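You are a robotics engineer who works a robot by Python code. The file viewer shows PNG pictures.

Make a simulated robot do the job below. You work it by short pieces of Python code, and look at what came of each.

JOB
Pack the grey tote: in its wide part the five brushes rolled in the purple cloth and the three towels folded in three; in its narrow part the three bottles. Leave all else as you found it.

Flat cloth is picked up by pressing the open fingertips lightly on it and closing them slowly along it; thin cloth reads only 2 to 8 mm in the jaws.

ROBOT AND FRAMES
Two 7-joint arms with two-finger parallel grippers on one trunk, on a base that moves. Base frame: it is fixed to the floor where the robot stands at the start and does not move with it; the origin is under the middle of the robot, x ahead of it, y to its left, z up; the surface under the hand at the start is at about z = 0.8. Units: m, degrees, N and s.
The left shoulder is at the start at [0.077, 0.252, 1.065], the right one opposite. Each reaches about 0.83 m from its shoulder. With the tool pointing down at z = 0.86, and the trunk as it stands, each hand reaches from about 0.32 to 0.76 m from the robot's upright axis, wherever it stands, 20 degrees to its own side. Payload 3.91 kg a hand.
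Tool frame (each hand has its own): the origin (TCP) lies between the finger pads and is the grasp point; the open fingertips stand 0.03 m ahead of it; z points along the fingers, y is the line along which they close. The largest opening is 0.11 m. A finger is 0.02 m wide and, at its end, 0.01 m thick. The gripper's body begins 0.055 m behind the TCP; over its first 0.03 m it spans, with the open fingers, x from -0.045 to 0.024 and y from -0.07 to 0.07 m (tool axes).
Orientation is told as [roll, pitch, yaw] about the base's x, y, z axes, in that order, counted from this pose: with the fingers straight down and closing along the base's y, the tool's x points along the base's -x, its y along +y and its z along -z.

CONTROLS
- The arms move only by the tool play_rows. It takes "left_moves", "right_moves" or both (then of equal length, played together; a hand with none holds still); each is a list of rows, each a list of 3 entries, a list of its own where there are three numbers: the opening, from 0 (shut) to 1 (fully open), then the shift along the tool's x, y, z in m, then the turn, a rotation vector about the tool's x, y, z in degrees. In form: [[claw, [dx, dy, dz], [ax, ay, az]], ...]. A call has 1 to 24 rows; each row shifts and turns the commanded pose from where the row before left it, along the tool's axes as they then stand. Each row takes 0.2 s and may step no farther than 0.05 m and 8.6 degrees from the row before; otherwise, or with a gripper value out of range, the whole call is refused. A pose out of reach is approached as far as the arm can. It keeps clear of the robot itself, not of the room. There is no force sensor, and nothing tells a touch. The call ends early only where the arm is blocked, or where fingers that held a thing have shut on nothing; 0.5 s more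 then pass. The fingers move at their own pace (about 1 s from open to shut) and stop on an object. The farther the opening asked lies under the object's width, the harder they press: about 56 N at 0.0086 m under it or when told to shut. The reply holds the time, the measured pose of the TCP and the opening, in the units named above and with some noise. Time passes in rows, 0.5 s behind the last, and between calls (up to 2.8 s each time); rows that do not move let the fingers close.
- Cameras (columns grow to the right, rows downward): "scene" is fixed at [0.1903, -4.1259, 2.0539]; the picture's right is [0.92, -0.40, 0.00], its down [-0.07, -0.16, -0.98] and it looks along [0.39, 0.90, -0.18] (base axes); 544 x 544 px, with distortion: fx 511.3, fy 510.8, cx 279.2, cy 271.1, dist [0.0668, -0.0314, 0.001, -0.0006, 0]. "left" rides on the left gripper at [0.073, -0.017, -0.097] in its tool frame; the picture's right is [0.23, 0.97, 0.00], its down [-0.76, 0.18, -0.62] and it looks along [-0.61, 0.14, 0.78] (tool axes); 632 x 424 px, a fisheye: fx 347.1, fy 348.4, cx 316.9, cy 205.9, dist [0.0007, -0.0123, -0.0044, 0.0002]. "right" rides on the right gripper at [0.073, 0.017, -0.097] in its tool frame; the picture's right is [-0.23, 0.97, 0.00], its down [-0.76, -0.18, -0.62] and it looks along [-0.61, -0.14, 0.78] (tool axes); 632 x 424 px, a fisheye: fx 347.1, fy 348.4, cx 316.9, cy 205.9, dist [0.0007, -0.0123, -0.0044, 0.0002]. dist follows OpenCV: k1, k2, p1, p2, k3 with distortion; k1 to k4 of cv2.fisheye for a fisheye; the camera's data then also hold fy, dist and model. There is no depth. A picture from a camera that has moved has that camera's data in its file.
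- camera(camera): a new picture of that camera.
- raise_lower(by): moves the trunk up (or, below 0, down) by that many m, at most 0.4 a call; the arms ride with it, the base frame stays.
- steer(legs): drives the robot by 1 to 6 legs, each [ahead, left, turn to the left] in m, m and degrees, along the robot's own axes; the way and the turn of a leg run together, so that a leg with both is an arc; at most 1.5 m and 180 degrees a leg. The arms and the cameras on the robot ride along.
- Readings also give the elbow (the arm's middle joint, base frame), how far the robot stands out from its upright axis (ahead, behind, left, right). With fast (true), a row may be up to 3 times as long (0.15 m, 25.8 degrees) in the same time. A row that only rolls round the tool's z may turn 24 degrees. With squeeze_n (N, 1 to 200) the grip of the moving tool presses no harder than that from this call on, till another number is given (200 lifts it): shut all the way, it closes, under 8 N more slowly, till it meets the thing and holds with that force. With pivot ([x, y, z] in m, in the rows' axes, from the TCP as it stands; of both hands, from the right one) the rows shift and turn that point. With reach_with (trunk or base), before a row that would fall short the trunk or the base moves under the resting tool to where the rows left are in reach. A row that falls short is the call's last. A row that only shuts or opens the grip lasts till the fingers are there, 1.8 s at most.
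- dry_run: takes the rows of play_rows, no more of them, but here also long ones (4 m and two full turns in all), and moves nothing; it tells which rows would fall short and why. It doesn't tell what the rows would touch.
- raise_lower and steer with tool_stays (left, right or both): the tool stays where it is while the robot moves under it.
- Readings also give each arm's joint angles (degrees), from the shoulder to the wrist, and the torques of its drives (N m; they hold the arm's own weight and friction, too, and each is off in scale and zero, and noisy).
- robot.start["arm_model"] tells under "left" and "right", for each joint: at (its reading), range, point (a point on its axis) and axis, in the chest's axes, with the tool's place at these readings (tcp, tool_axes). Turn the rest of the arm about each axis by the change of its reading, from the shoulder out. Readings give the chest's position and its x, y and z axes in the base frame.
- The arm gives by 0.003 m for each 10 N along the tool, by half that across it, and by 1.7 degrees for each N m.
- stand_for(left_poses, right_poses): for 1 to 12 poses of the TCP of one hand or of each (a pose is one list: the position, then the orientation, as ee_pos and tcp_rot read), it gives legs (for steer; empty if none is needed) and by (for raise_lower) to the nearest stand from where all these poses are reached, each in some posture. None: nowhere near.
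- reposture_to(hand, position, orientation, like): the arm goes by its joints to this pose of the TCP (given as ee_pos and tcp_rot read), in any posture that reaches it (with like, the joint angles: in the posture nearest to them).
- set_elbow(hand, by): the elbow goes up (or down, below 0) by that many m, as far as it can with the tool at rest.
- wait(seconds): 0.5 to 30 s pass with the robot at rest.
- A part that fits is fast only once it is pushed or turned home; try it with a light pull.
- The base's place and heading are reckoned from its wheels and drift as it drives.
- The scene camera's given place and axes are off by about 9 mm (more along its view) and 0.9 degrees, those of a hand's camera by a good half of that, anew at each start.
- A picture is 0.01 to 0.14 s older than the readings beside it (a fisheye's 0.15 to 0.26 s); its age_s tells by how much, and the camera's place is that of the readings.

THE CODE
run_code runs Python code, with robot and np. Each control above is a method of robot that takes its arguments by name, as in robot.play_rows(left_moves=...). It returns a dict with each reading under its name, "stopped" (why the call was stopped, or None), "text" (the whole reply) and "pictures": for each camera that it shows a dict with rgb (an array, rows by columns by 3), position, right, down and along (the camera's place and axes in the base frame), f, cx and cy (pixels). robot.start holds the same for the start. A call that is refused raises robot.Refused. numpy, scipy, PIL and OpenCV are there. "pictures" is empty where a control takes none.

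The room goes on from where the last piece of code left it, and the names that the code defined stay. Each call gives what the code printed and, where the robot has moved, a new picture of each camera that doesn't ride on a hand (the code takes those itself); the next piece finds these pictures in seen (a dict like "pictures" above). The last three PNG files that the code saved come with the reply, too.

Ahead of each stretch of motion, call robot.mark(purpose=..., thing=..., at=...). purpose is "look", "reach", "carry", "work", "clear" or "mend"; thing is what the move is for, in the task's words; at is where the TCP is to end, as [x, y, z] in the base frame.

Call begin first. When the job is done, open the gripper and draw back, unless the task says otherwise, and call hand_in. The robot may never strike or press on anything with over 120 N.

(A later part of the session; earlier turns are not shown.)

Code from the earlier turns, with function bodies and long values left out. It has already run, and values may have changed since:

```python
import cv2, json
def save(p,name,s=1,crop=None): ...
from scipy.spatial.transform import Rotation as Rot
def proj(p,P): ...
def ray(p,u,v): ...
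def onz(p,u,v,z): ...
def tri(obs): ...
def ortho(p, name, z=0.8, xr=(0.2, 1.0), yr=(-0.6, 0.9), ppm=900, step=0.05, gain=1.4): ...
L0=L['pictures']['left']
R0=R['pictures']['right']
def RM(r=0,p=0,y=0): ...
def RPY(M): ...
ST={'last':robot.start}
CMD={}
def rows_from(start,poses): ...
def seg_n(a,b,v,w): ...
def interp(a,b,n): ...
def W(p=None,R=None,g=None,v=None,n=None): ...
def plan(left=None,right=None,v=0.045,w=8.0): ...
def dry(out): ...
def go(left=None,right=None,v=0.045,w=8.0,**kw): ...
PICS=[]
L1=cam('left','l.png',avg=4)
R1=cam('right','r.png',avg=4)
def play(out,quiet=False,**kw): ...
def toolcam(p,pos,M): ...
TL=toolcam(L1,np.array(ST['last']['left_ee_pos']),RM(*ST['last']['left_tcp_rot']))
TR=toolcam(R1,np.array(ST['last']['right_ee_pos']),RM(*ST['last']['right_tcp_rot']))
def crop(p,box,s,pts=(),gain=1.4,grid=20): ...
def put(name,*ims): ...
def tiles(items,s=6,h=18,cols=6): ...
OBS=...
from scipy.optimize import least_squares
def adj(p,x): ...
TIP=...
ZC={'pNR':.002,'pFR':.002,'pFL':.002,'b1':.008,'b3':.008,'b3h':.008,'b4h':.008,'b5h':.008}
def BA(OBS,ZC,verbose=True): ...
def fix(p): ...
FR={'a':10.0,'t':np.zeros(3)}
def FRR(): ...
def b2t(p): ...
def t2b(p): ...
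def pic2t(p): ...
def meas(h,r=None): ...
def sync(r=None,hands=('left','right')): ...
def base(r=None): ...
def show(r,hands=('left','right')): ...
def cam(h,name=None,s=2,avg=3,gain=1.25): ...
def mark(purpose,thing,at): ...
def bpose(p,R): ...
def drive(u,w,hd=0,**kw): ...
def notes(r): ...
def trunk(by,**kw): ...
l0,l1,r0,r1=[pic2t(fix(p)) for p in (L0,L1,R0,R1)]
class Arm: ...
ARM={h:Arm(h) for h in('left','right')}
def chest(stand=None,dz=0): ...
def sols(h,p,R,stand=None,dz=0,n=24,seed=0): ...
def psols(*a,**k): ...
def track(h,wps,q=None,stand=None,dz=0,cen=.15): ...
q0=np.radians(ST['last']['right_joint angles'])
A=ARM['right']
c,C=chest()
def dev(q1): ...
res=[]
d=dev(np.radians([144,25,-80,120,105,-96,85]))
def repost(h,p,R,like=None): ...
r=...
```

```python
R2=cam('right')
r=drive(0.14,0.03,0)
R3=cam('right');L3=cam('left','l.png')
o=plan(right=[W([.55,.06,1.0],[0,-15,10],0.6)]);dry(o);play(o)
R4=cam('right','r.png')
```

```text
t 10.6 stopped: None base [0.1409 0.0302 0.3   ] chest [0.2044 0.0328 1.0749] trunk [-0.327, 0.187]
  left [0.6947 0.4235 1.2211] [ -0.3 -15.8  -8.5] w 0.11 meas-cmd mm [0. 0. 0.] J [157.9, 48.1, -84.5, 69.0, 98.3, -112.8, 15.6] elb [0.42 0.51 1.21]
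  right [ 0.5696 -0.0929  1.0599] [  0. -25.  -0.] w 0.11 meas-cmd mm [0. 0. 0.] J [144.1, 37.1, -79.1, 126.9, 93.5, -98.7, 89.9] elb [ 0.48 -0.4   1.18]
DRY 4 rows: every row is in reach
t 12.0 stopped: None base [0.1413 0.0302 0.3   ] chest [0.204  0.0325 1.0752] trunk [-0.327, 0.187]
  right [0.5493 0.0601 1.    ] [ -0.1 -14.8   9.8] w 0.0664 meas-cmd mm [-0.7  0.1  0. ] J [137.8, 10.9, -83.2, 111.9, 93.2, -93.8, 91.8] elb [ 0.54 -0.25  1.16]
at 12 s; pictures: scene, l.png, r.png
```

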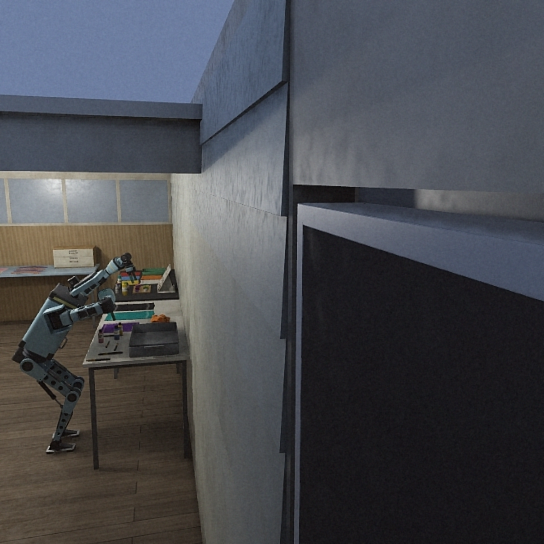

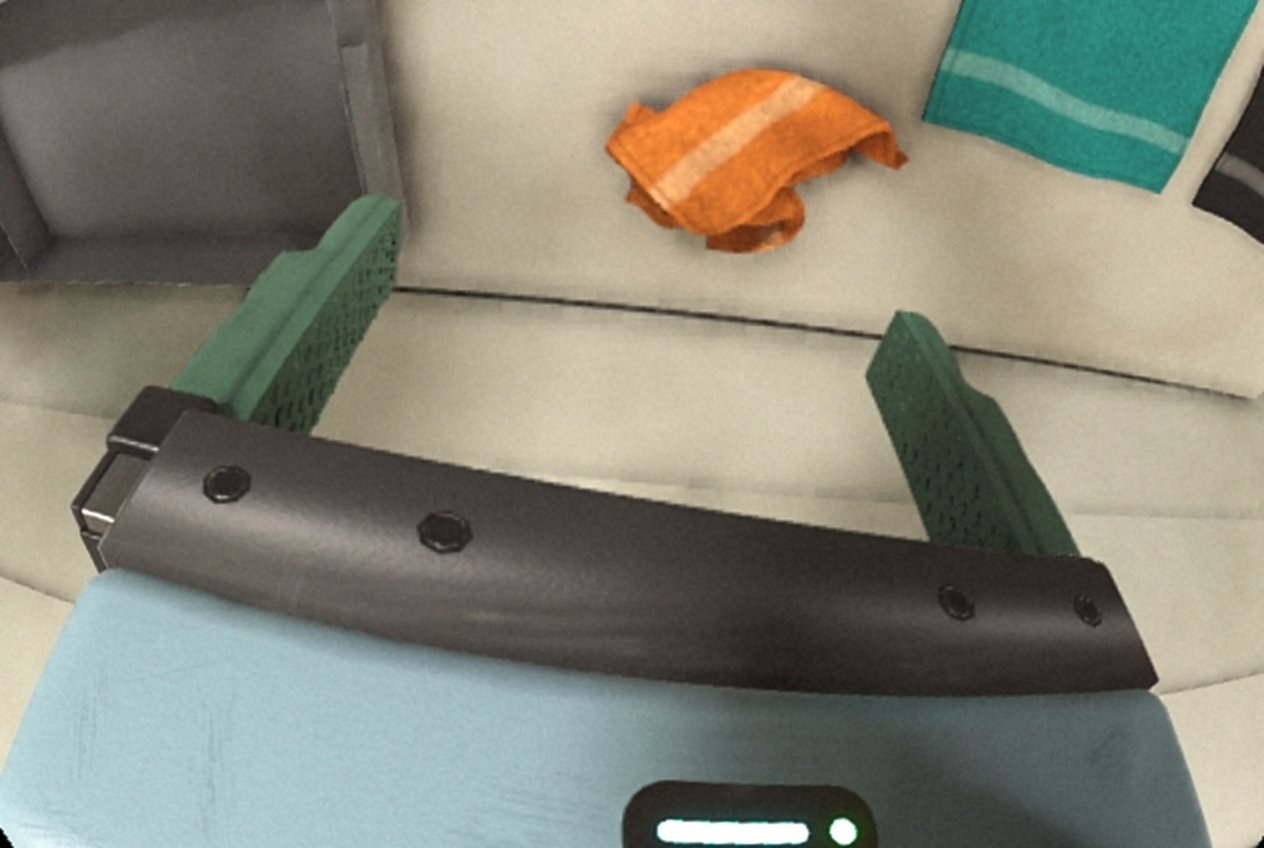

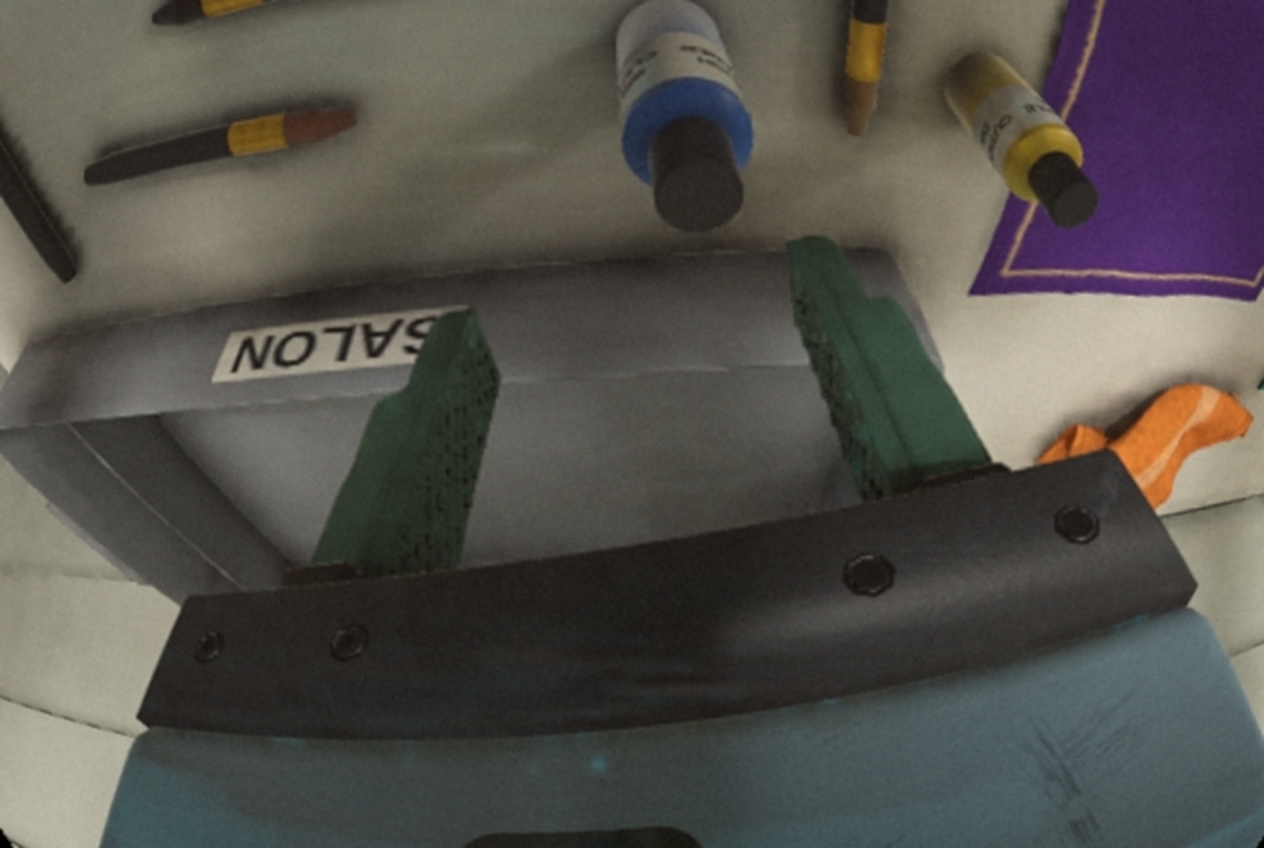

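```python
ZT=0.7993
print('pFR',onz(R4,484.5,147,.8013),b2t([0.7591,0.1238,0.8013]),'pFL',onz(R4,628,150,.8013),b2t([0.8096,0.3995,0.8]))
print('b3 tip',onz(R4,177.5,59,.808),b2t([0.5636,-0.1633,0.8]),'b3h',onz(R4,42.5,87,.808),b2t([0.527,-0.3199,0.8]))
print('tealFR',onz(L3,461,60.5,.802),onz(l1,365,154.5,.802))
def circ(c,r,n=40): a=np.linspace(0,2*np.pi,n);return np.array(c)+r*np.stack([np.cos(a),np.sin(a),0*a],1)
def overlay(p,polys,box=(0,0,632,424),s=2,gain=1.5):
    im=crop(p,box,s,gain=gain)
    for P in polys:
        uv=(proj(p,P)-box[:2]+.5)*s
        cv2.polylines(im,[uv.round().astype(np.int32)],False,(255,40,40),1,cv2.LINE_AA)
    return im
def bot(u,w,r,h,rc,hc): return [circ([u,w,ZT],r),circ([u,w,ZT+h],r),circ([u,w,ZT+h+.002],rc),circ([u,w,ZT+hc],rc)]
print(onz(R4,349.5,96,.91),onz(R4,535.5,101,.89))
B=bot(.571,.075,.019,.085,.012,.11)+bot(.587,.221,.017,.068,.011,.09)
put('a.png',overlay(R4,B,(290,0,570,130),4.5))
put('b.png',overlay(R3,B+bot(.459,.02,.019,.077,.012,.10)));put('c.png',overlay(R2,B+bot(.459,.02,.019,.077,.012,.10)))
```

```text
pFR [0.7288 0.2686 0.8013] [0.7261 0.2537 0.8013] pFL [0.7383 0.572  0.8013] [0.7279 0.534  0.8   ]
b3 tip [ 0.5834 -0.0501  0.808 ] [ 0.5834 -0.063   0.8   ] b3h [ 0.5725 -0.2077  0.808 ] [ 0.5745 -0.2235  0.8   ]
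tealFR [0.8465 0.6359 0.802 ] [0.8496 0.6404 0.802 ]
[0.5712 0.0838 0.91  ] [0.5904 0.2336 0.89  ]
at 12 s; pictures: a.png, b.png, c.png
```

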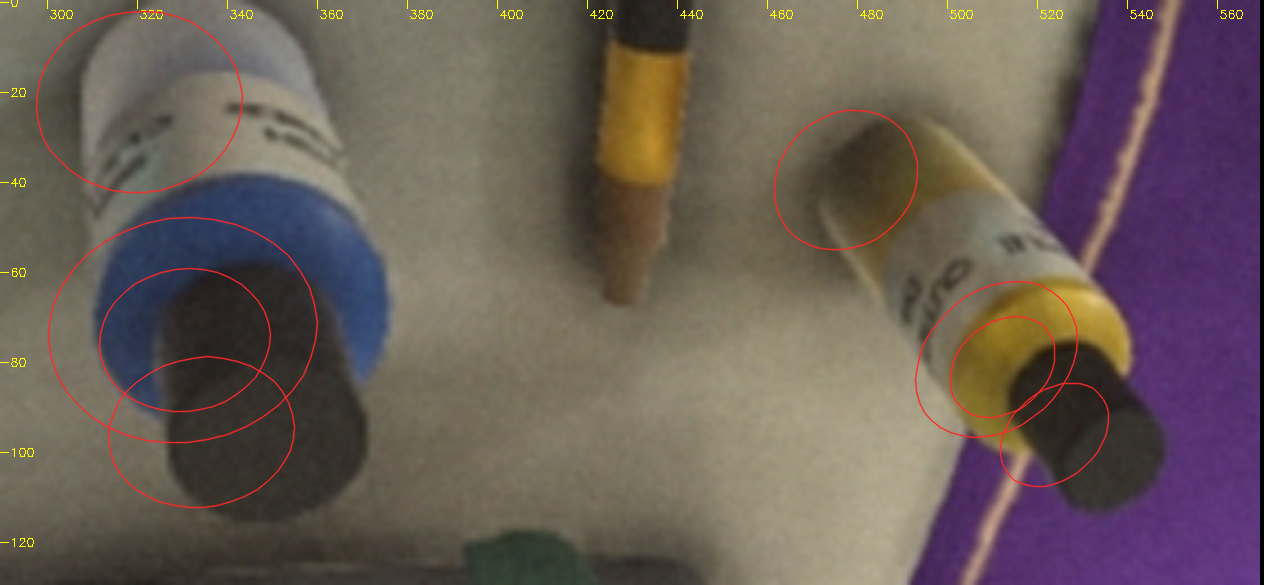

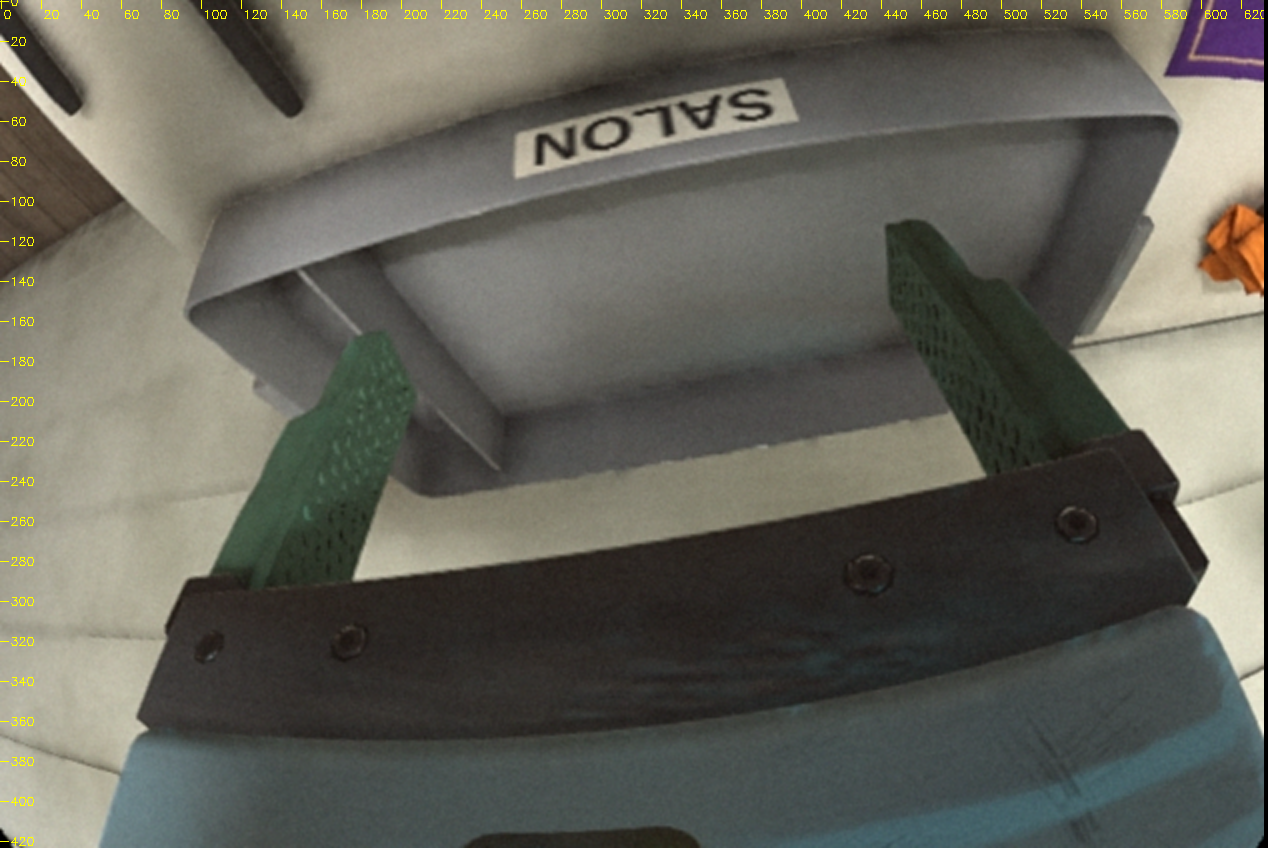

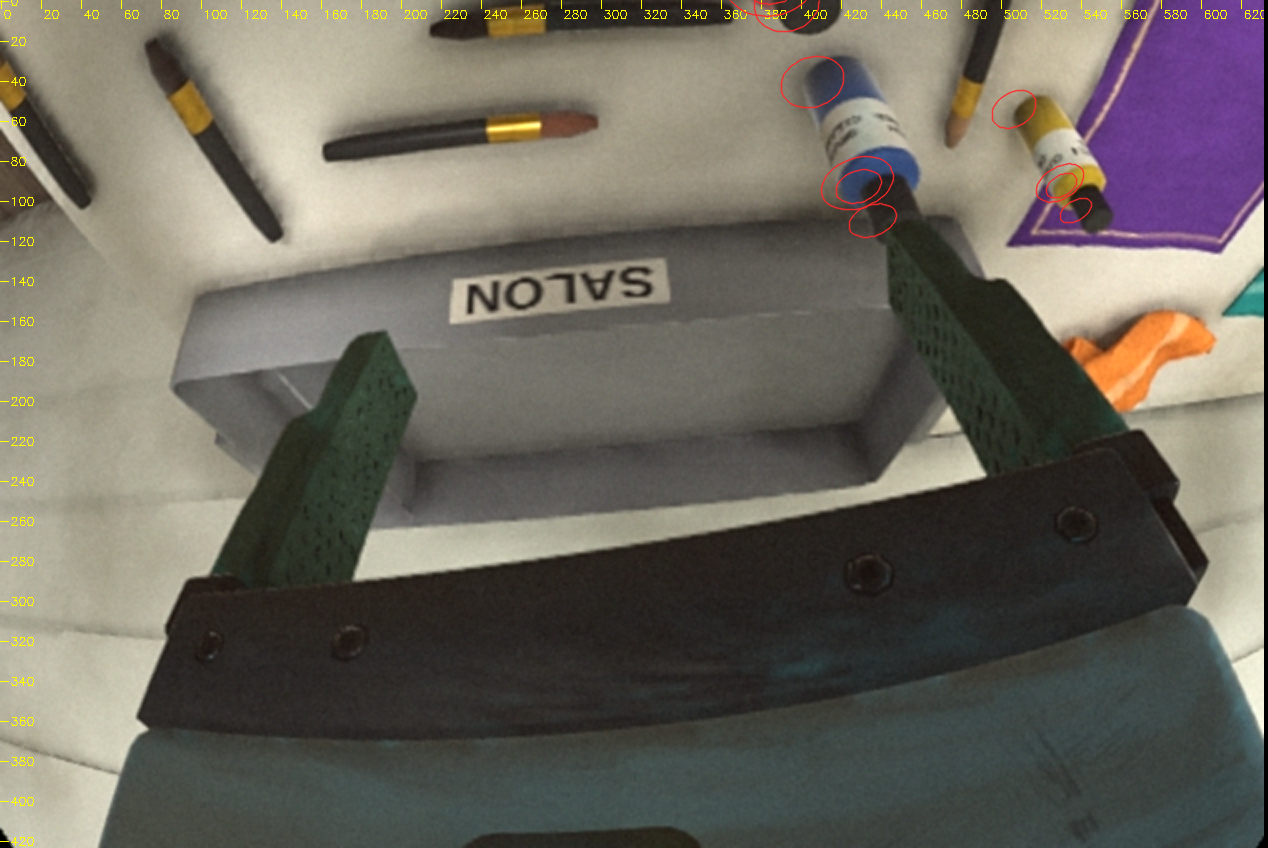

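```python
def setq(p,q,pos,rpy,st):
    p['q']=np.radians(q);p['tcp']=np.array(pos,float);p['st']=st
s0=robot.start
C0=np.array(s0['chest axes']).T
def RZ(a): return Rot.from_euler('z',a,degrees=True).as_matrix()
def tag(p,q,st,hd=0):
    # p: told picture in the base frame
    p['q']=np.radians(q);p['st']=st;p['C']=RZ(hd)@C0
    T=TL if p['hand']=='left' else TR
    B=np.array([p['right'],p['down'],p['along']]).T;Bt=np.array([T['right'],T['down'],T['along']]).T
    p['tcp']=np.asarray(p['position'])-B@Bt.T@T['position']
    J=ARM[p['hand']].fk(p['q'])[2];p['J']=np.vstack([p['C']@J[:3],p['C']@J[3:]]);return p
tag(L0,s0['left_joint angles'],0);tag(R0,s0['right_joint angles'],0)
tag(L1,[158.0,48.2,-84.9,69.2,98.6,-112.6,15.6],0);tag(R1,[-17.5,146.7,88.6,90.7,-69.0,104.4,-112.9],0)
r2=tag(R2['raw'],[144.2,37.1,-79.1,126.9,93.6,-98.7,89.9],0)
r3=tag(R3['raw'],[144.1,37.1,-79.1,126.9,93.5,-98.7,89.9],1,-9.8);r4=tag(R4['raw'],[137.8,10.9,-83.2,111.9,93.2,-93.8,91.8],1,-9.8);l3=tag(L3['raw'],[157.9,48.1,-84.5,69.0,98.3,-112.8,15.6],1,-9.8)
NEW={'pFR':[(r2,503,122),(r3,581.5,37),(r4,484.5,147)],'pFL':[(r2,608.5,125.5),(r4,627.5,150)],'labTL':[(r2,331.5,128.5),(r3,390,38.5)],'labTL2':[(r2,333.5,151),(r3,398,60.5)],
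'labR':[(R1,263,78.5),(r2,225.3,139.5),(r3,257,66),(r4,111,166.5)],'labR2':[(R1,261.5,93),(r2,224,161.5),(r3,256,88.5),(r4,105.5,190.5)],
'b3':[(r2,298,60.5),(r4,177.5,59)],'b3h':[(r2,161.5,76),(r4,42.5,87)],'b4h':[(r2,137.5,118),(r3,147,55),(r4,34,137)],'b5h':[(r2,41,101),(r3,37,54)],
'b4t':[(R0,212,120.5),(r2,75,19.5)],'b2t':[(R0,349.5,146.5),(r2,214.5,15),(r4,76.5,10.5)],'b1t':[(r2,474.5,72.5),(r4,428.5,67)],
'tFR':[(L1,365,154.5),(l3,461,60.5),(r2,610.5,156.5)],'kFR':[(L1,492,189),(l3,596,102)],'or2':[(L1,357,170.5),(l3,453.5,80),(r2,606.5,170.5),(r4,626.5,210)],'or':[(l3,316.5,51),(r3,618,101.5),(r4,538.5,212)],'div':[(R1,247,236),(r3,249.5,235)]}
put('a.png',tiles([o for k in NEW for o in NEW[k]],s=5,h=14,cols=9))
```

```text
at 12 s; pictures: a.png
```

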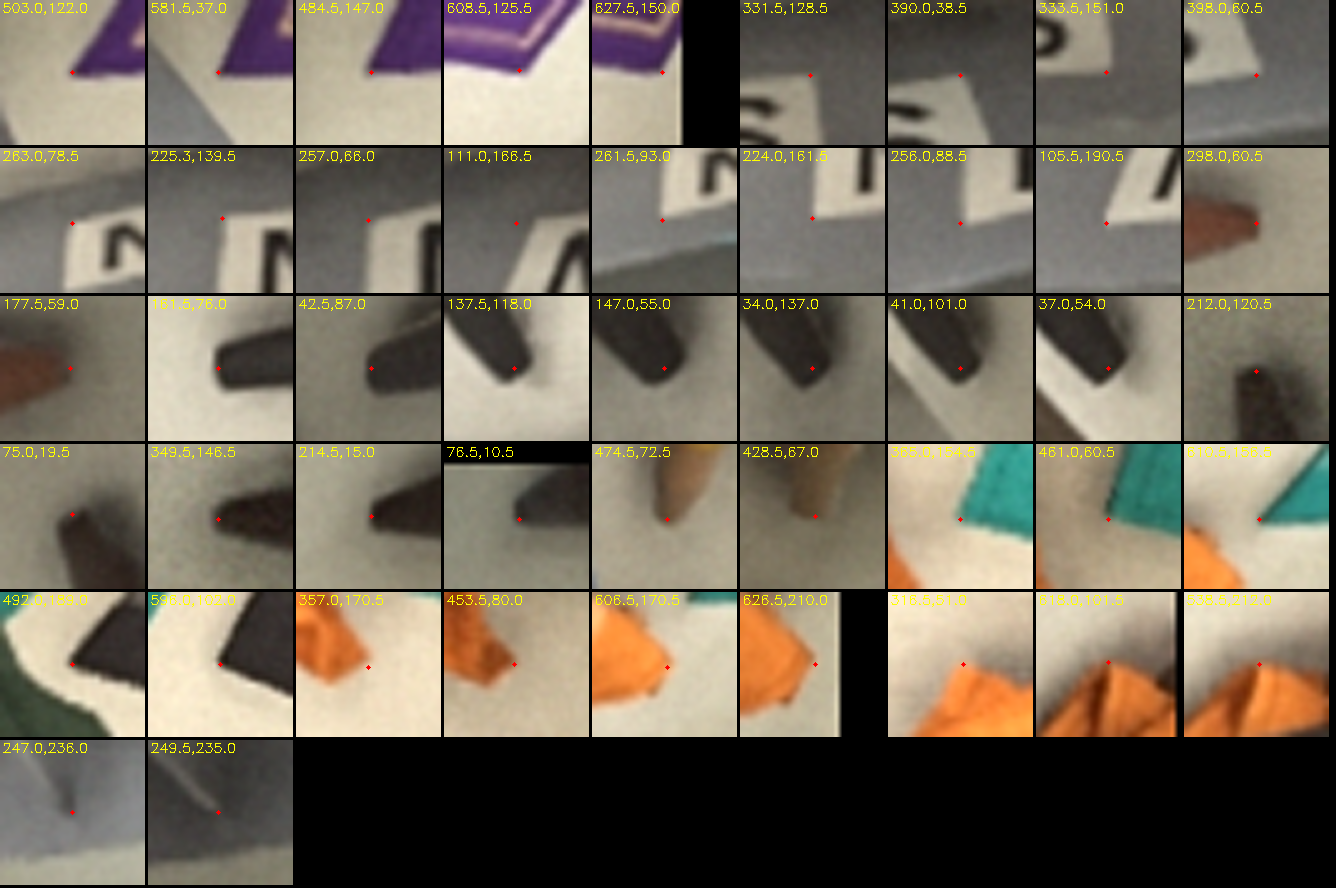

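```python
NEW['labR'][3]=(r4,115,165.5);NEW['labTL'][0]=(r2,332.3,128.5);NEW['labTL2'][0]=(r2,334.5,150.7);NEW['labTL2'][1]=(r3,399,60.2);NEW['pFL'][0]=(r2,609.5,126);del NEW['or2'];del NEW['div']
for k in NEW: OBS[k]=OBS.get(k,[])+NEW[k]
ZC.update(b4t=.009,b2t=.009,b1t=.009,tFR=.002,kFR=.002,b1=.009,b3=.009,b3h=.009,b4h=.009,b5h=.009)
def rigid(p,R,c,t):
    q=dict(p);q['position']=R@(np.asarray(p['position'])-c)+c+t
    for k in('right','down','along'):q[k]=R@np.asarray(p[k])
    return q
def rv(x): return cv2.Rodrigues(np.asarray(x,float))[0]
def corr(p,cal,dq,dr):
    tw=p['J']@dq;q=rigid(adj(p,cal),rv(tw[3:]),p['tcp'],tw[:3])
    return rigid(q,rv([0,0,dr[2]]),np.zeros(3),np.array([dr[0],dr[1],0]))
def BA2(OBS,ZC,nst,sdr=(.005,.005,.006)):
    keys=[k for k in OBS if len(OBS[k])>1];views=[]
    for k in keys:
        for p,_,_ in OBS[k]:
            if not any(p is q for q in views): views.append(p)
    X0=np.array([tri(OBS[k])[0] for k in keys]);nk=len(keys)
    per=[[(i,u,v) for i,k in enumerate(keys) for p,u,v in OBS[k] if p is q] for q in views]
    def un(z): return {'left':z[:6],'right':z[6:12]},z[12],z[13],{'left':z[14:21],'right':z[21:28]},np.vstack([np.zeros(3),z[28:28+3*nst].reshape(-1,3)]),z[28+3*nst:28+3*nst+3*nk].reshape(-1,3),z[28+3*nst+3*nk:].reshape(-1,6)
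    def f(z):
        c,zt,hw,dq,dr,X,V=un(z);res=[]
        for h,T in(('left',TL),('right',TR)):
            res+=list(c[h][:3]/.003)+list(c[h][3:]/np.radians(.35))+list(dq[h]/np.radians(.3));q=adj(T,c[h])
            res+=list((proj(q,[[sx*hw,sy*.055,.03] for (sx,sy),_ in TIP[h]])-[uv for _,uv in TIP[h]]).ravel())
        res+=list((np.diff(dr,axis=0)/sdr).ravel())
        for p,v,o in zip(views,V,per):
            q=adj(corr(p,c[p['hand']],dq[p['hand']],dr[p['st']]),v);res+=list(v[:3]/.0008)+list(v[3:]/np.radians(.1));o=np.array(o)
            res+=list(((proj(q,X[o[:,0].astype(int)])-o[:,1:])/.7).ravel())
        res+=[(P[2]-zt-ZC[k])/.001 for k,P in zip(keys,X) if k in ZC]+[(hw-.01)/.001]
        return np.array(res)
    s=least_squares(f,np.r_[np.zeros(12),.8,.01,np.zeros(14+3*nst),X0.ravel(),np.zeros(6*len(views))],x_scale=.003,loss='soft_l1',f_scale=2)
    c,zt,hw,dq,dr,X,V=un(s.x)
    print('cost',s.cost,len(s.fun),'zt',zt,'hw',hw)
    for h in c: print(h,c[h][:3]*1e3,np.degrees(c[h][3:]),'dq',np.degrees(dq[h]).round(2))
    print('drift',dr*[1e3,1e3,57.3]);print('views',np.round(V*[1e3,1e3,1e3,57,57,57],2))
    return c,zt,dq,dr,dict(zip(keys,X))
CAL,ZT,DQ,DR,LM=BA2(OBS,ZC,1)
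LM={k:RZ(10)@v for k,v in LM.items()};print(LM)
```

```text
cost 31.33510489896673 237 zt 0.7985280377636066 hw 0.009359307823301426
left [-2.9002  6.276   1.2729] [ 0.4318 -0.0402 -0.1054] dq [-0.19 -0.07  0.03 -0.09 -0.33  0.02 -0.07]
right [0.2384 1.2923 0.5791] [0.0998 0.0451 0.2208] dq [-0.09  0.14 -0.15  0.34 -0.06 -0.89  0.08]
drift [[ 0.      0.      0.    ]
 [-2.3088 -0.1924  0.1147]]
views [[-0.54  0.18 -0.28 -0.01 -0.09  0.01]
 [-0.22 -0.26  0.12  0.04 -0.   -0.04]
 [ 0.01 -0.47  0.12  0.11  0.02 -0.05]
 [ 0.68 -0.12  0.29 -0.01  0.01  0.08]
 [ 0.16 -0.07 -0.08  0.02  0.01  0.03]
 [-0.39  0.22 -1.12  0.02  0.01  0.02]
 [-0.11  0.14  0.66 -0.06 -0.02 -0.08]
 [ 0.35  0.38 -0.02 -0.05  0.06  0.05]]
{'pNR': array([0.4238, 0.2582, 0.8011]), 'pFR': array([0.7219, 0.2554, 0.8   ]), 'pFL': array([0.7236, 0.5349, 0.8011]), 'labTL': array([ 0.6804, -0.0263,  0.8309]), 'labTL2': array([ 0.6819, -0.0259,  0.8643]), 'b1': array([0.4602, 0.1568, 0.8071]), 'b3': array([ 0.5822, -0.0597,  0.8066]), 'b3h': array([ 0.5721, -0.2194,  0.8083]), 'b4h': array([ 0.6339, -0.2818,  0.8075]), 'b5h': array([ 0.5586, -0.4082,  0.8074]), 'or': array([0.8633, 0.4081, 0.8066]), 'labR': array([ 0.681 , -0.1661,  0.8286]), 'labR2': array([ 0.6826, -0.1665,  0.8627]), 'b4t': array([ 0.464 , -0.2864,  0.8075]), 'b2t': array([ 0.5074, -0.1377,  0.8077]), 'b1t': array([0.61  , 0.1616, 0.8073]), 'tFR': array([0.8414, 0.6418, 0.8006]), 'kFR': array([0.841 , 0.9627, 0.8006])}
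at 12 s; pictures: none, as the robot has not moved
```

```python
FR['a']=10+np.degrees(DR[1,2]);FR['t']=RZ(10)@np.array([DR[1,0],DR[1,1],0])
def twist(h,q,C):
    J=ARM[h].fk(q)[2];return C@(J[:3]@DQ[h]),C@(J[3:]@DQ[h])
def told(h,r=None):
    r=r or ST['last'];return b2t(r[h+'_ee_pos']),FRR()@RM(*r[h+'_tcp_rot'])
def meas(h,r=None):
    r=r or ST['last'];p,M=told(h,r);dp,da=twist(h,np.radians(r[h+'_joint angles']),FRR()@np.array(r['chest axes']).T);return p+dp,rv(da)@M
TOLD={}
def sync(r=None,hands=('left','right')):
    for h in hands:
        p,M=meas(h,r);CMD[h]=[p,M,CMD[h][2]];p,M=told(h,r);TOLD[h]=[p,M,CMD[h][2]]
sync()
def totold(h,poses):
    c,C=chest();A=ARM[h];q=np.radians(ST['last'][h+'_joint angles']);out=[];mm=99;ee=0
    dp,da=twist(h,q,C)
    # keep continuity with the last commanded pose
    e0=TOLD[h][0]-(CMD[h][0]-dp);a0=Rot.from_matrix(TOLD[h][1]@(rv(-da)@CMD[h][1]).T).as_rotvec();run=0;pp=CMD[h][0]
    for p,M,g in poses:
        q2,e,_=A.ik(C.T@(p-c),C.T@M,q,it=10,cen=0)
        ee=max(ee,e)
        if e<.02: q=q2
        mm=min(mm,A.margin(q));dp,da=twist(h,q,C);run+=np.linalg.norm(p-pp);pp=p;k=max(0,1-run/.1)
        out.append([p-dp+k*e0,rv(k*a0)@rv(-da)@M,g])
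    return out,mm,ee
def dry(out):
    n=len(next(iter(out.values()))); idx=list(range(n)) if n<=24 else sorted(set(np.round(np.linspace(0,n-1,24)).astype(int)))
    T={h:totold(h,out[h])[0] for h in out}
    r=robot.dry_run(**{h+'_moves':rows_from(TOLD[h],[T[h][i] for i in idx]) for h in out}); print('DRY',n,'rows:',r['text']); return 'every row is in reach' in r['text']
def play(out,quiet=False,check=True,**kw):
    n=len(next(iter(out.values())));i=0
    nch=int(np.ceil(n/24)); sz=int(np.ceil(n/nch))
    if check:
        idx=list(range(n)) if n<=24 else sorted(set(np.round(np.linspace(0,n-1,24)).astype(int)))
        T={h:totold(h,out[h])[0] for h in out}
        r=robot.dry_run(**{h+'_moves':rows_from(TOLD[h],[T[h][i] for i in idx]) for h in out})
        if 'every row is in reach' not in r['text']: raise RuntimeError('not played: '+r['text'])
    while i<n:
        ch={h:out[h][i:i+sz] for h in out};T={h:totold(h,ch[h])[0] for h in ch}
        r=robot.play_rows(**{h+'_moves':rows_from(TOLD[h],T[h]) for h in ch},**kw);ST['last']=r
        for h in ch: CMD[h]=list(ch[h][-1]);TOLD[h]=list(T[h][-1])
        i+=sz;notes(r)
        if r['stopped'] or 'out of reach' in r['text'] or 'short' in r['text']:
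            show(r,tuple(out)); sync(r,tuple(out)); raise RuntimeError('STOPPED %s'%r['stopped'])
    if not quiet: show(r,tuple(out))
    return r
def cam(h,name=None,s=2,avg=3,gain=1.25):
    rs=[robot.camera(camera=h) for _ in range(avg)];ps=[r['pictures'][h] for r in rs]
    p=dict(ps[-1]);p['hand']=h
    if avg>1:
        p['rgb']=np.mean([q['rgb'] for q in ps],0).round().astype(np.uint8)
        for k in('position','right','down','along'): p[k]=np.mean([q[k] for q in ps],0)
    raw=p
    if h!='scene':
        tag(p,ST['last'][h+'_joint angles'],ST.get('st',1));p['C']=np.array(ST['last']['chest axes']).T
        J=ARM[h].fk(p['q'])[2];p['J']=np.vstack([p['C']@J[:3],p['C']@J[3:]])
        p=corr(p,CAL[h],DQ[h],np.zeros(3))
    p=pic2t(p);p['raw']=raw
    PICS.append(p)
    if name: save({'rgb':np.clip(np.asarray(p['rgb']).astype(float)*gain,0,255).astype(np.uint8)},name,s)
    return p
def world(raw): return rigid(corr(raw,CAL[raw['hand']],DQ[raw['hand']],DR[raw['st']]),RZ(10),np.zeros(3),np.zeros(3))
l0,l1,r0,r1,R2,R3,R4,L3=[world(p) for p in(L0,L1,R0,R1,r2,r3,r4,l3)]
print('blue',tri([(l0,61,157),(l1,44,8),(r1,453,2),(R4,349,96)]));print('yellow',tri([(l0,212,208),(r0,606.5,227.5),(l1,130,10),(r1,545,6),(R4,535.5,101),(R2,548,108)]));print('pink',tri([(l0,27,17),(r0,524,146),(R2,404,5)]))
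B=bot(.571,.076,.020,.083,.0125,.11)+bot(.587,.223,.017,.068,.011,.091)+bot(.459,.021,.02,.075,.0125,.10)
put('a.png',overlay(R4,B,(290,0,570,130),4.5));put('b.png',overlay(l0,B,(0,0,260,230),3),overlay(r0,B,(440,70,632,250),3))
show(ST['last'])
```

```text
blue (array([0.5705, 0.0779, 0.9092]), [array([ 1.1, -0.7]), array([-0.3, -0.2]), array([-0.5, -1. ]), array([0.2, 3.8])])
yellow (array([0.5851, 0.2229, 0.8891]), [array([ 0.2, -0.8]), array([ 0.4, -1.3]), array([-0.6,  0.9]), array([0.4, 0.8]), array([-0.5,  0.1]), array([-0.1, -0. ])])
pink (array([0.4586, 0.0196, 0.8996]), [array([-0.5,  1.4]), array([ 0.4, -0.4]), array([-0.4, -1.1])])
t 12.0 stopped: None base [0.139  0.0299 0.4147] chest [0.2016 0.0323 1.0752] trunk [-0.327, 0.187]
  left [0.6919 0.4243 1.2205] [ -0.1 -15.7  -8.3] w 0.11 meas-cmd mm [0. 0. 0.] J [157.9, 48.1, -84.5, 69.1, 98.4, -112.8, 15.6] elb [0.41 0.51 1.21]
  right [0.5468 0.0564 0.9984] [ -1.2 -14.8  10. ] w 0.0664 meas-cmd mm [0. 0. 0.] J [137.8, 10.9, -83.2, 111.9, 93.2, -93.8, 91.8] elb [ 0.54 -0.25  1.16]
at 12 s; pictures: a.png, b.png
```

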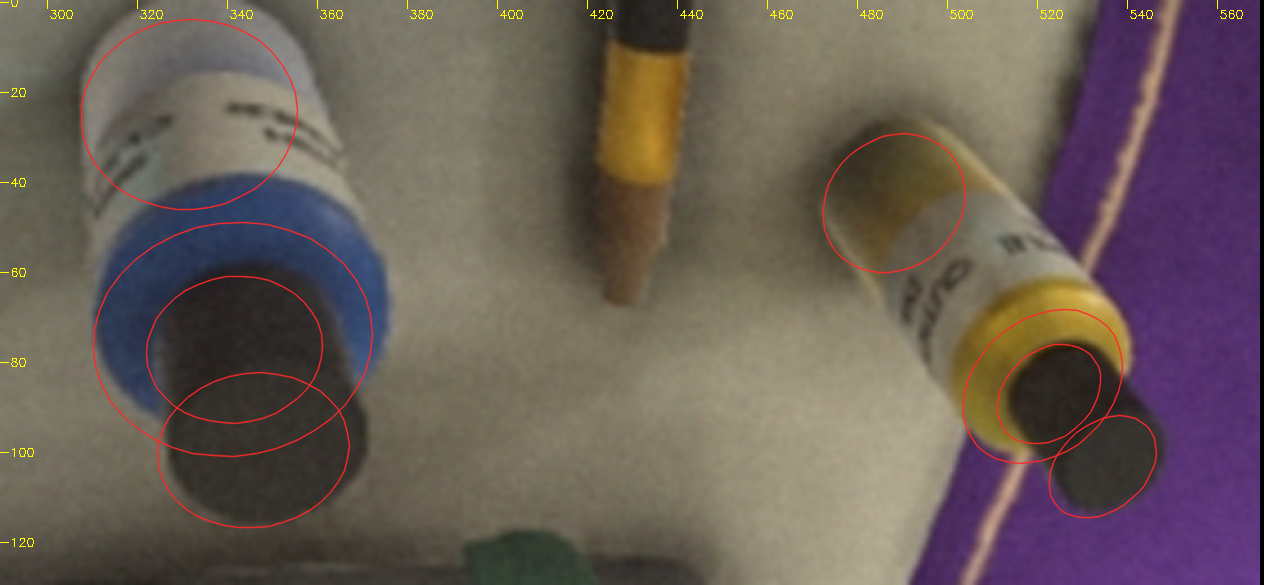

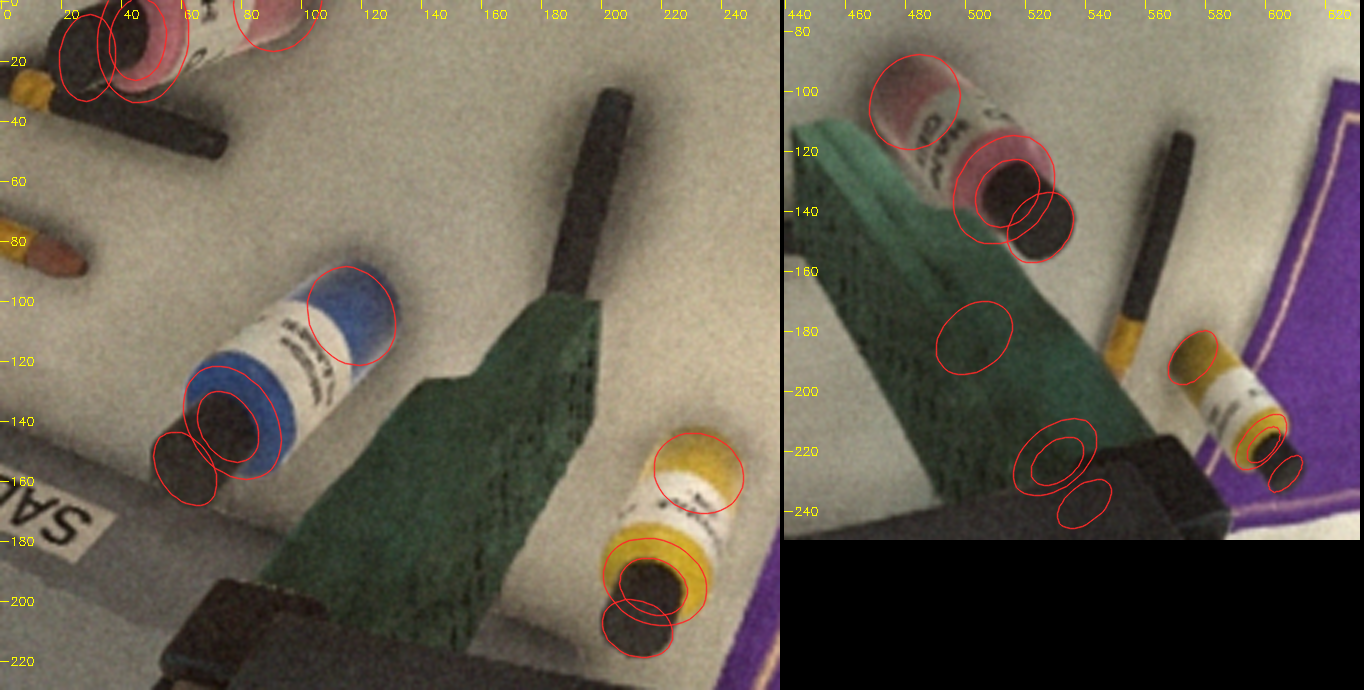

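```python
def tip(p,R,g=None,v=None,n=None):
    if np.shape(R)!=(3,3):R=RM(*R)
    return W(np.array(p,float)-0.03*R[:,2],R,g,v,n)
def tipof(h):
    p,M=meas(h);return p+.03*M[:,2]
Rb=[0,-15,10]
mark('reach','blue bottle',tip([.571,.078,.889],Rb)['p'])
go(right=[tip([.567,.077,.93],Rb,.45),tip([.571,.078,.889],Rb,.45,v=.025)],quiet=True)
r=go(right=[W(g=0)],squeeze_n=20)
print(r['right_width'])
if 0.018<r['right_width']<0.03:
    mark('carry','blue bottle',tip([.872,-.357,.894],[0,-15,0])['p'])
    go(right=[tip([.574,.074,.93],Rb,v=.03),tip([.60,.03,1.0],Rb),tip([.66,-.06,1.02],[0,-15,8]),tip([.82,-.31,1.02],[0,-15,2]),tip([.865,-.357,1.0],[0,-15,0])])
R5=cam('right','r.png')
put('a.png',ortho(R3,None,z=0.8785,xr=(0.65,1.08),yr=(-0.45,-0.2),ppm=1600,gain=1.5),ortho(r1,None,z=0.8785,xr=(0.65,1.08),yr=(-0.45,-0.2),ppm=1600,gain=1.7),ortho(R5,None,z=0.8785,xr=(0.65,1.08),yr=(-0.45,-0.2),ppm=1600,gain=1.5))
```

```text
t 15.5 stopped: None base [0.139  0.03   0.4147] chest [0.2009 0.0329 1.0762] trunk [-0.327, 0.187]
  right [0.563  0.0767 0.9217] [  0.2 -15.3  10.2] w 0.0253 meas-cmd mm [-0.3  0.1  3.7] J [130.6, 8.6, -90.7, 110.4, 82.8, -86.9, 92.3] elb [ 0.55 -0.24  1.12]
0.0253
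t 19.2 stopped: None base [0.1391 0.03   0.4147] chest [0.2021 0.0327 1.0732] trunk [-0.327, 0.187]
  right [ 0.8591 -0.3564  1.0292] [  0.2 -15.3   0.4] w 0.0253 meas-cmd mm [1.9 0.6 0.2] J [134.6, 31.3, -83.5, 38.6, 84.9, -90.1, 6.9] elb [ 0.51 -0.37  1.13]
at 19 s; pictures: scene, r.png, a.png
```

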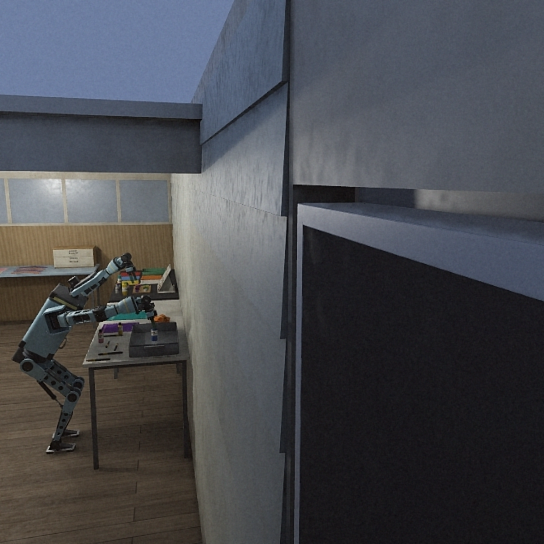

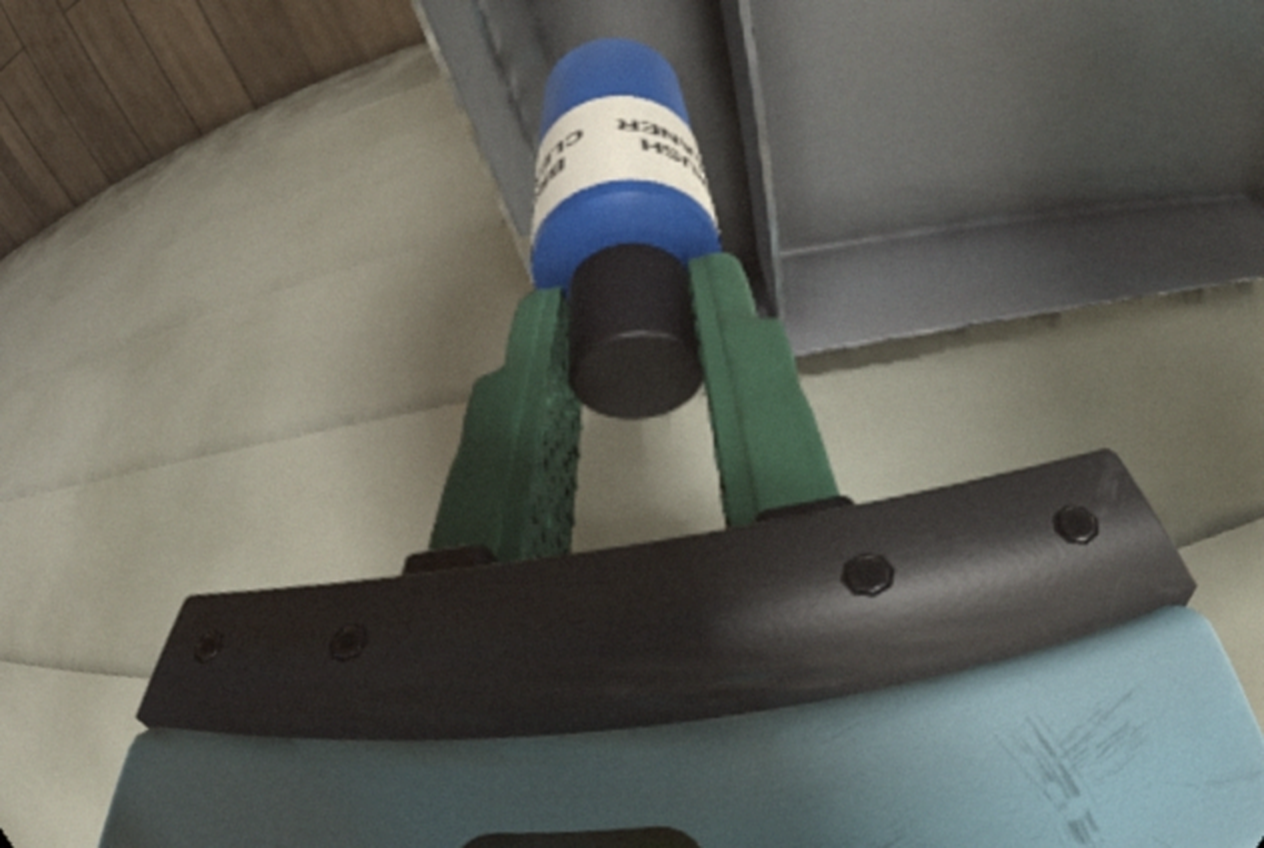

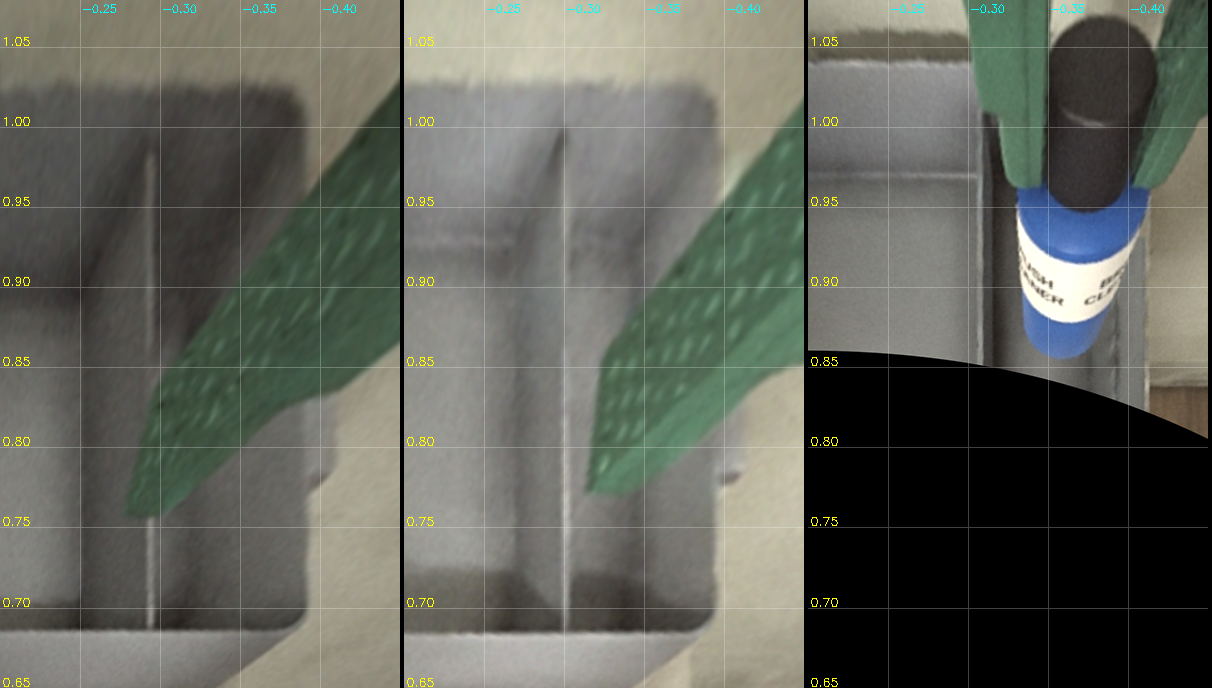

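```python
TRc=adj(TR,CAL['right']);TLc=adj(TL,CAL['left'])
pts=proj(TRc,[[.0094,y,z] for y in(-.0127,.0127) for z in(.03,.035,.04)]);print(pts)
put('a.png',crop(R5,(240,100,400,220),6,pts,gain=1.3))
print(ST['last']['text'])
Rp=[0,-15,0]
go(right=[tip([.872,-.358,.93],Rp,v=.035),tip([.872,-.358,.897],Rp,v=.017)])
R6=cam('right','r.png')
```

```text
[[280.3283 142.6692]
 [281.3403 137.184 ]
 [282.3014 132.0161]
 [340.4261 129.7901]
 [339.691  124.5947]
 [338.9952 119.711 ]]
clock: 19.2
left_ee_pos: [0.7572, 0.2965, 1.2214]
left_tcp_rot: [-0.3, -15.8, -18.5]
left_width: 0.11
left_joint angles: [158.2, 47.9, -84.5, 68.7, 98.3, -113.0, 15.5]
left_joint torques: [15.38, -3.79, 4.37, -1.14, 0.22, 0.22, -0.02]
left_elbow: [0.501, 0.432, 1.2092]
right_ee_pos: [0.7888, -0.5015, 1.0314]
right_tcp_rot: [0.5, -16.3, -9.9]
right_width: 0.0253
right_joint angles: [134.6, 31.3, -83.5, 38.6, 84.9, -90.1, 6.9]
right_joint torques: [23.57, -1.01, 5.45, 0.36, -0.07, 0.35, 0.0]
right_elbow: [0.442, -0.45, 1.13]
right joints allow a turn about the tool's z of: [160.0, -180.0]
trunk travel left (down, up): [-0.327, 0.187]
robot x, y, heading: [0.1445, 0.0053, -9.7]
stands out: [0.74, 0.31, 0.54, 0.47]
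chest position: [0.207, -0.0031, 1.0732]
chest axes: [[0.8329, -0.1466, -0.5337], [0.1734, 0.9849, 0.0], [0.5256, -0.0926, 0.8457]]
t 20.6 stopped: None base [0.139  0.03   0.4147] chest [0.2013 0.0329 1.0768] trunk [-0.327, 0.187]
  right [ 0.8663 -0.3564  0.9267] [  0.  -15.4   0.1] w 0.0253 meas-cmd mm [2.1 1.6 0.7] J [124.2, 34.5, -84.2, 44.8, 83.7, -80.0, 10.4] elb [ 0.51 -0.38  1.08]
at 21 s; pictures: scene, a.png, r.png
```

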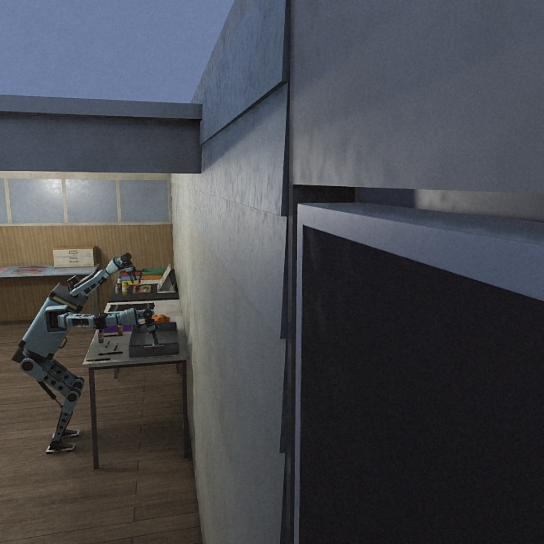

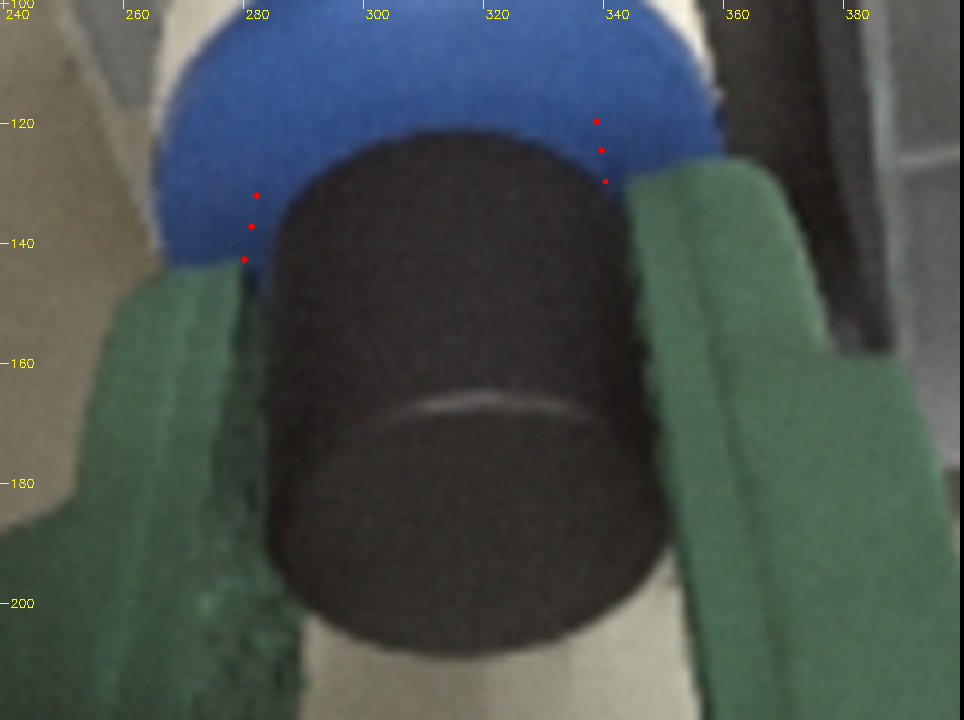

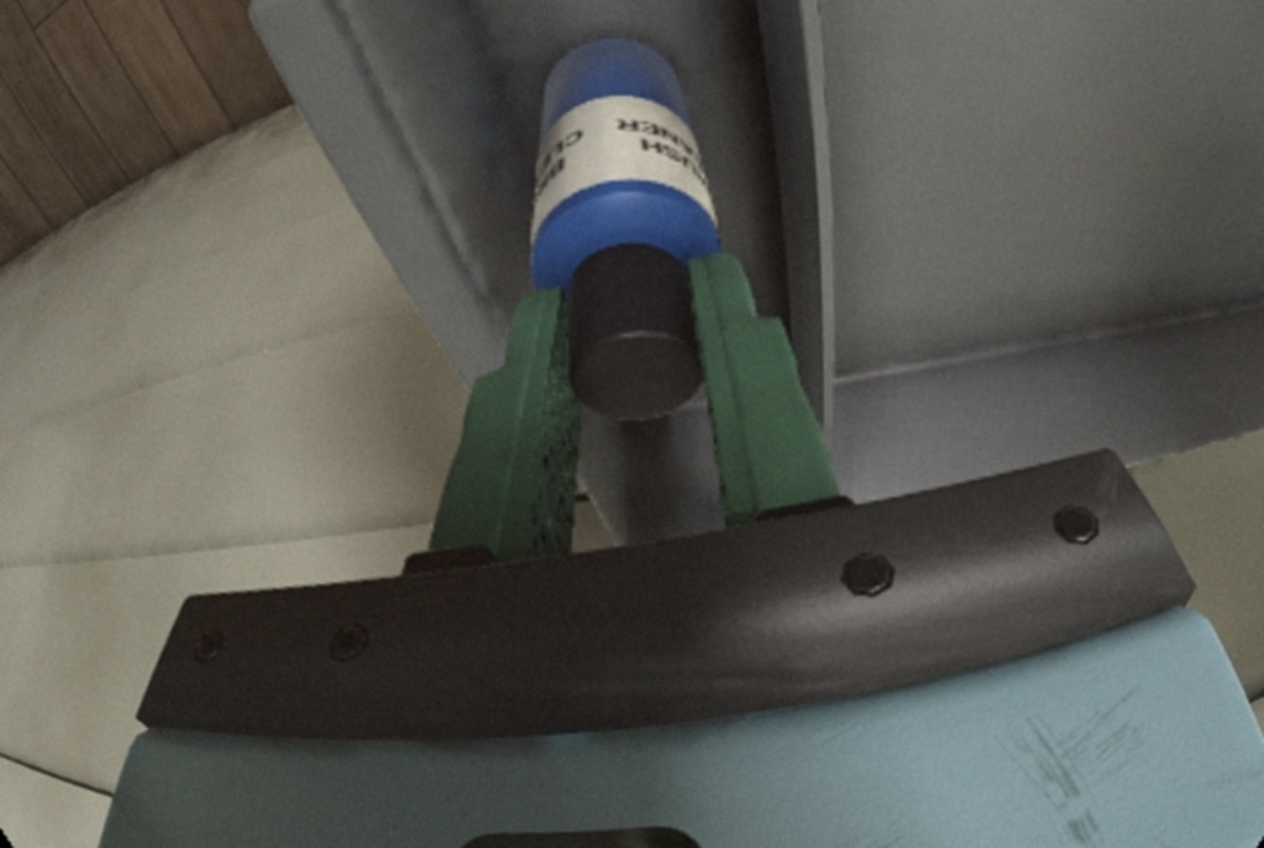

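```python
r=go(right=[tip([.872,-.358,.8945],Rp)])
print(r['right_joint torques'])
mark('clear','blue bottle',[.85,-.35,.99])
go(right=[W(g=.42)],quiet=True)
Rk=[0,-5,20]
go(right=[tip([.866,-.357,.93],Rp,v=.035),tip([.85,-.345,.97],Rp)],quiet=True)
R7=cam('right','a.png')
mark('reach','pink bottle',tip([.459,.021,.884],Rk)['p'])
go(right=[tip([.78,-.27,.99],[0,-13,4]),tip([.52,-.03,.99],[0,-7,16],.45),tip([.452,.018,.95],Rk,.45)])
R8=cam('right')
Bp=bot(.4585,.0205,.02,.075,.0125,.101)
put('r.png',overlay(R8,Bp+bot(.585,.2235,.018,.066,.011,.09)))
```

```text
t 21.1 stopped: None base [0.139  0.03   0.4147] chest [0.201  0.0331 1.0768] trunk [-0.327, 0.187]
  right [ 0.8661 -0.3563  0.9267] [  0.  -15.5   0.1] w 0.0253 meas-cmd mm [1.8 1.7 3.2] J [124.1, 34.5, -84.2, 44.9, 83.7, -79.9, 10.4] elb [ 0.51 -0.38  1.08]
[18.99, -0.25, 5.45, 0.52, 0.14, 0.16, 0.02]
t 26.3 stopped: None base [0.139  0.03   0.4147] chest [0.2016 0.0324 1.075 ] trunk [-0.327, 0.187]
  right [0.4513 0.0151 0.9808] [ 0.1 -5.6 20.1] w 0.0493 meas-cmd mm [ 1.8 -2.   0.9] J [137.7, 16.1, -81.0, 128.7, 104.3, -90.1, 93.9] elb [ 0.53 -0.28  1.16]
at 26 s; pictures: scene, a.png, r.png
```

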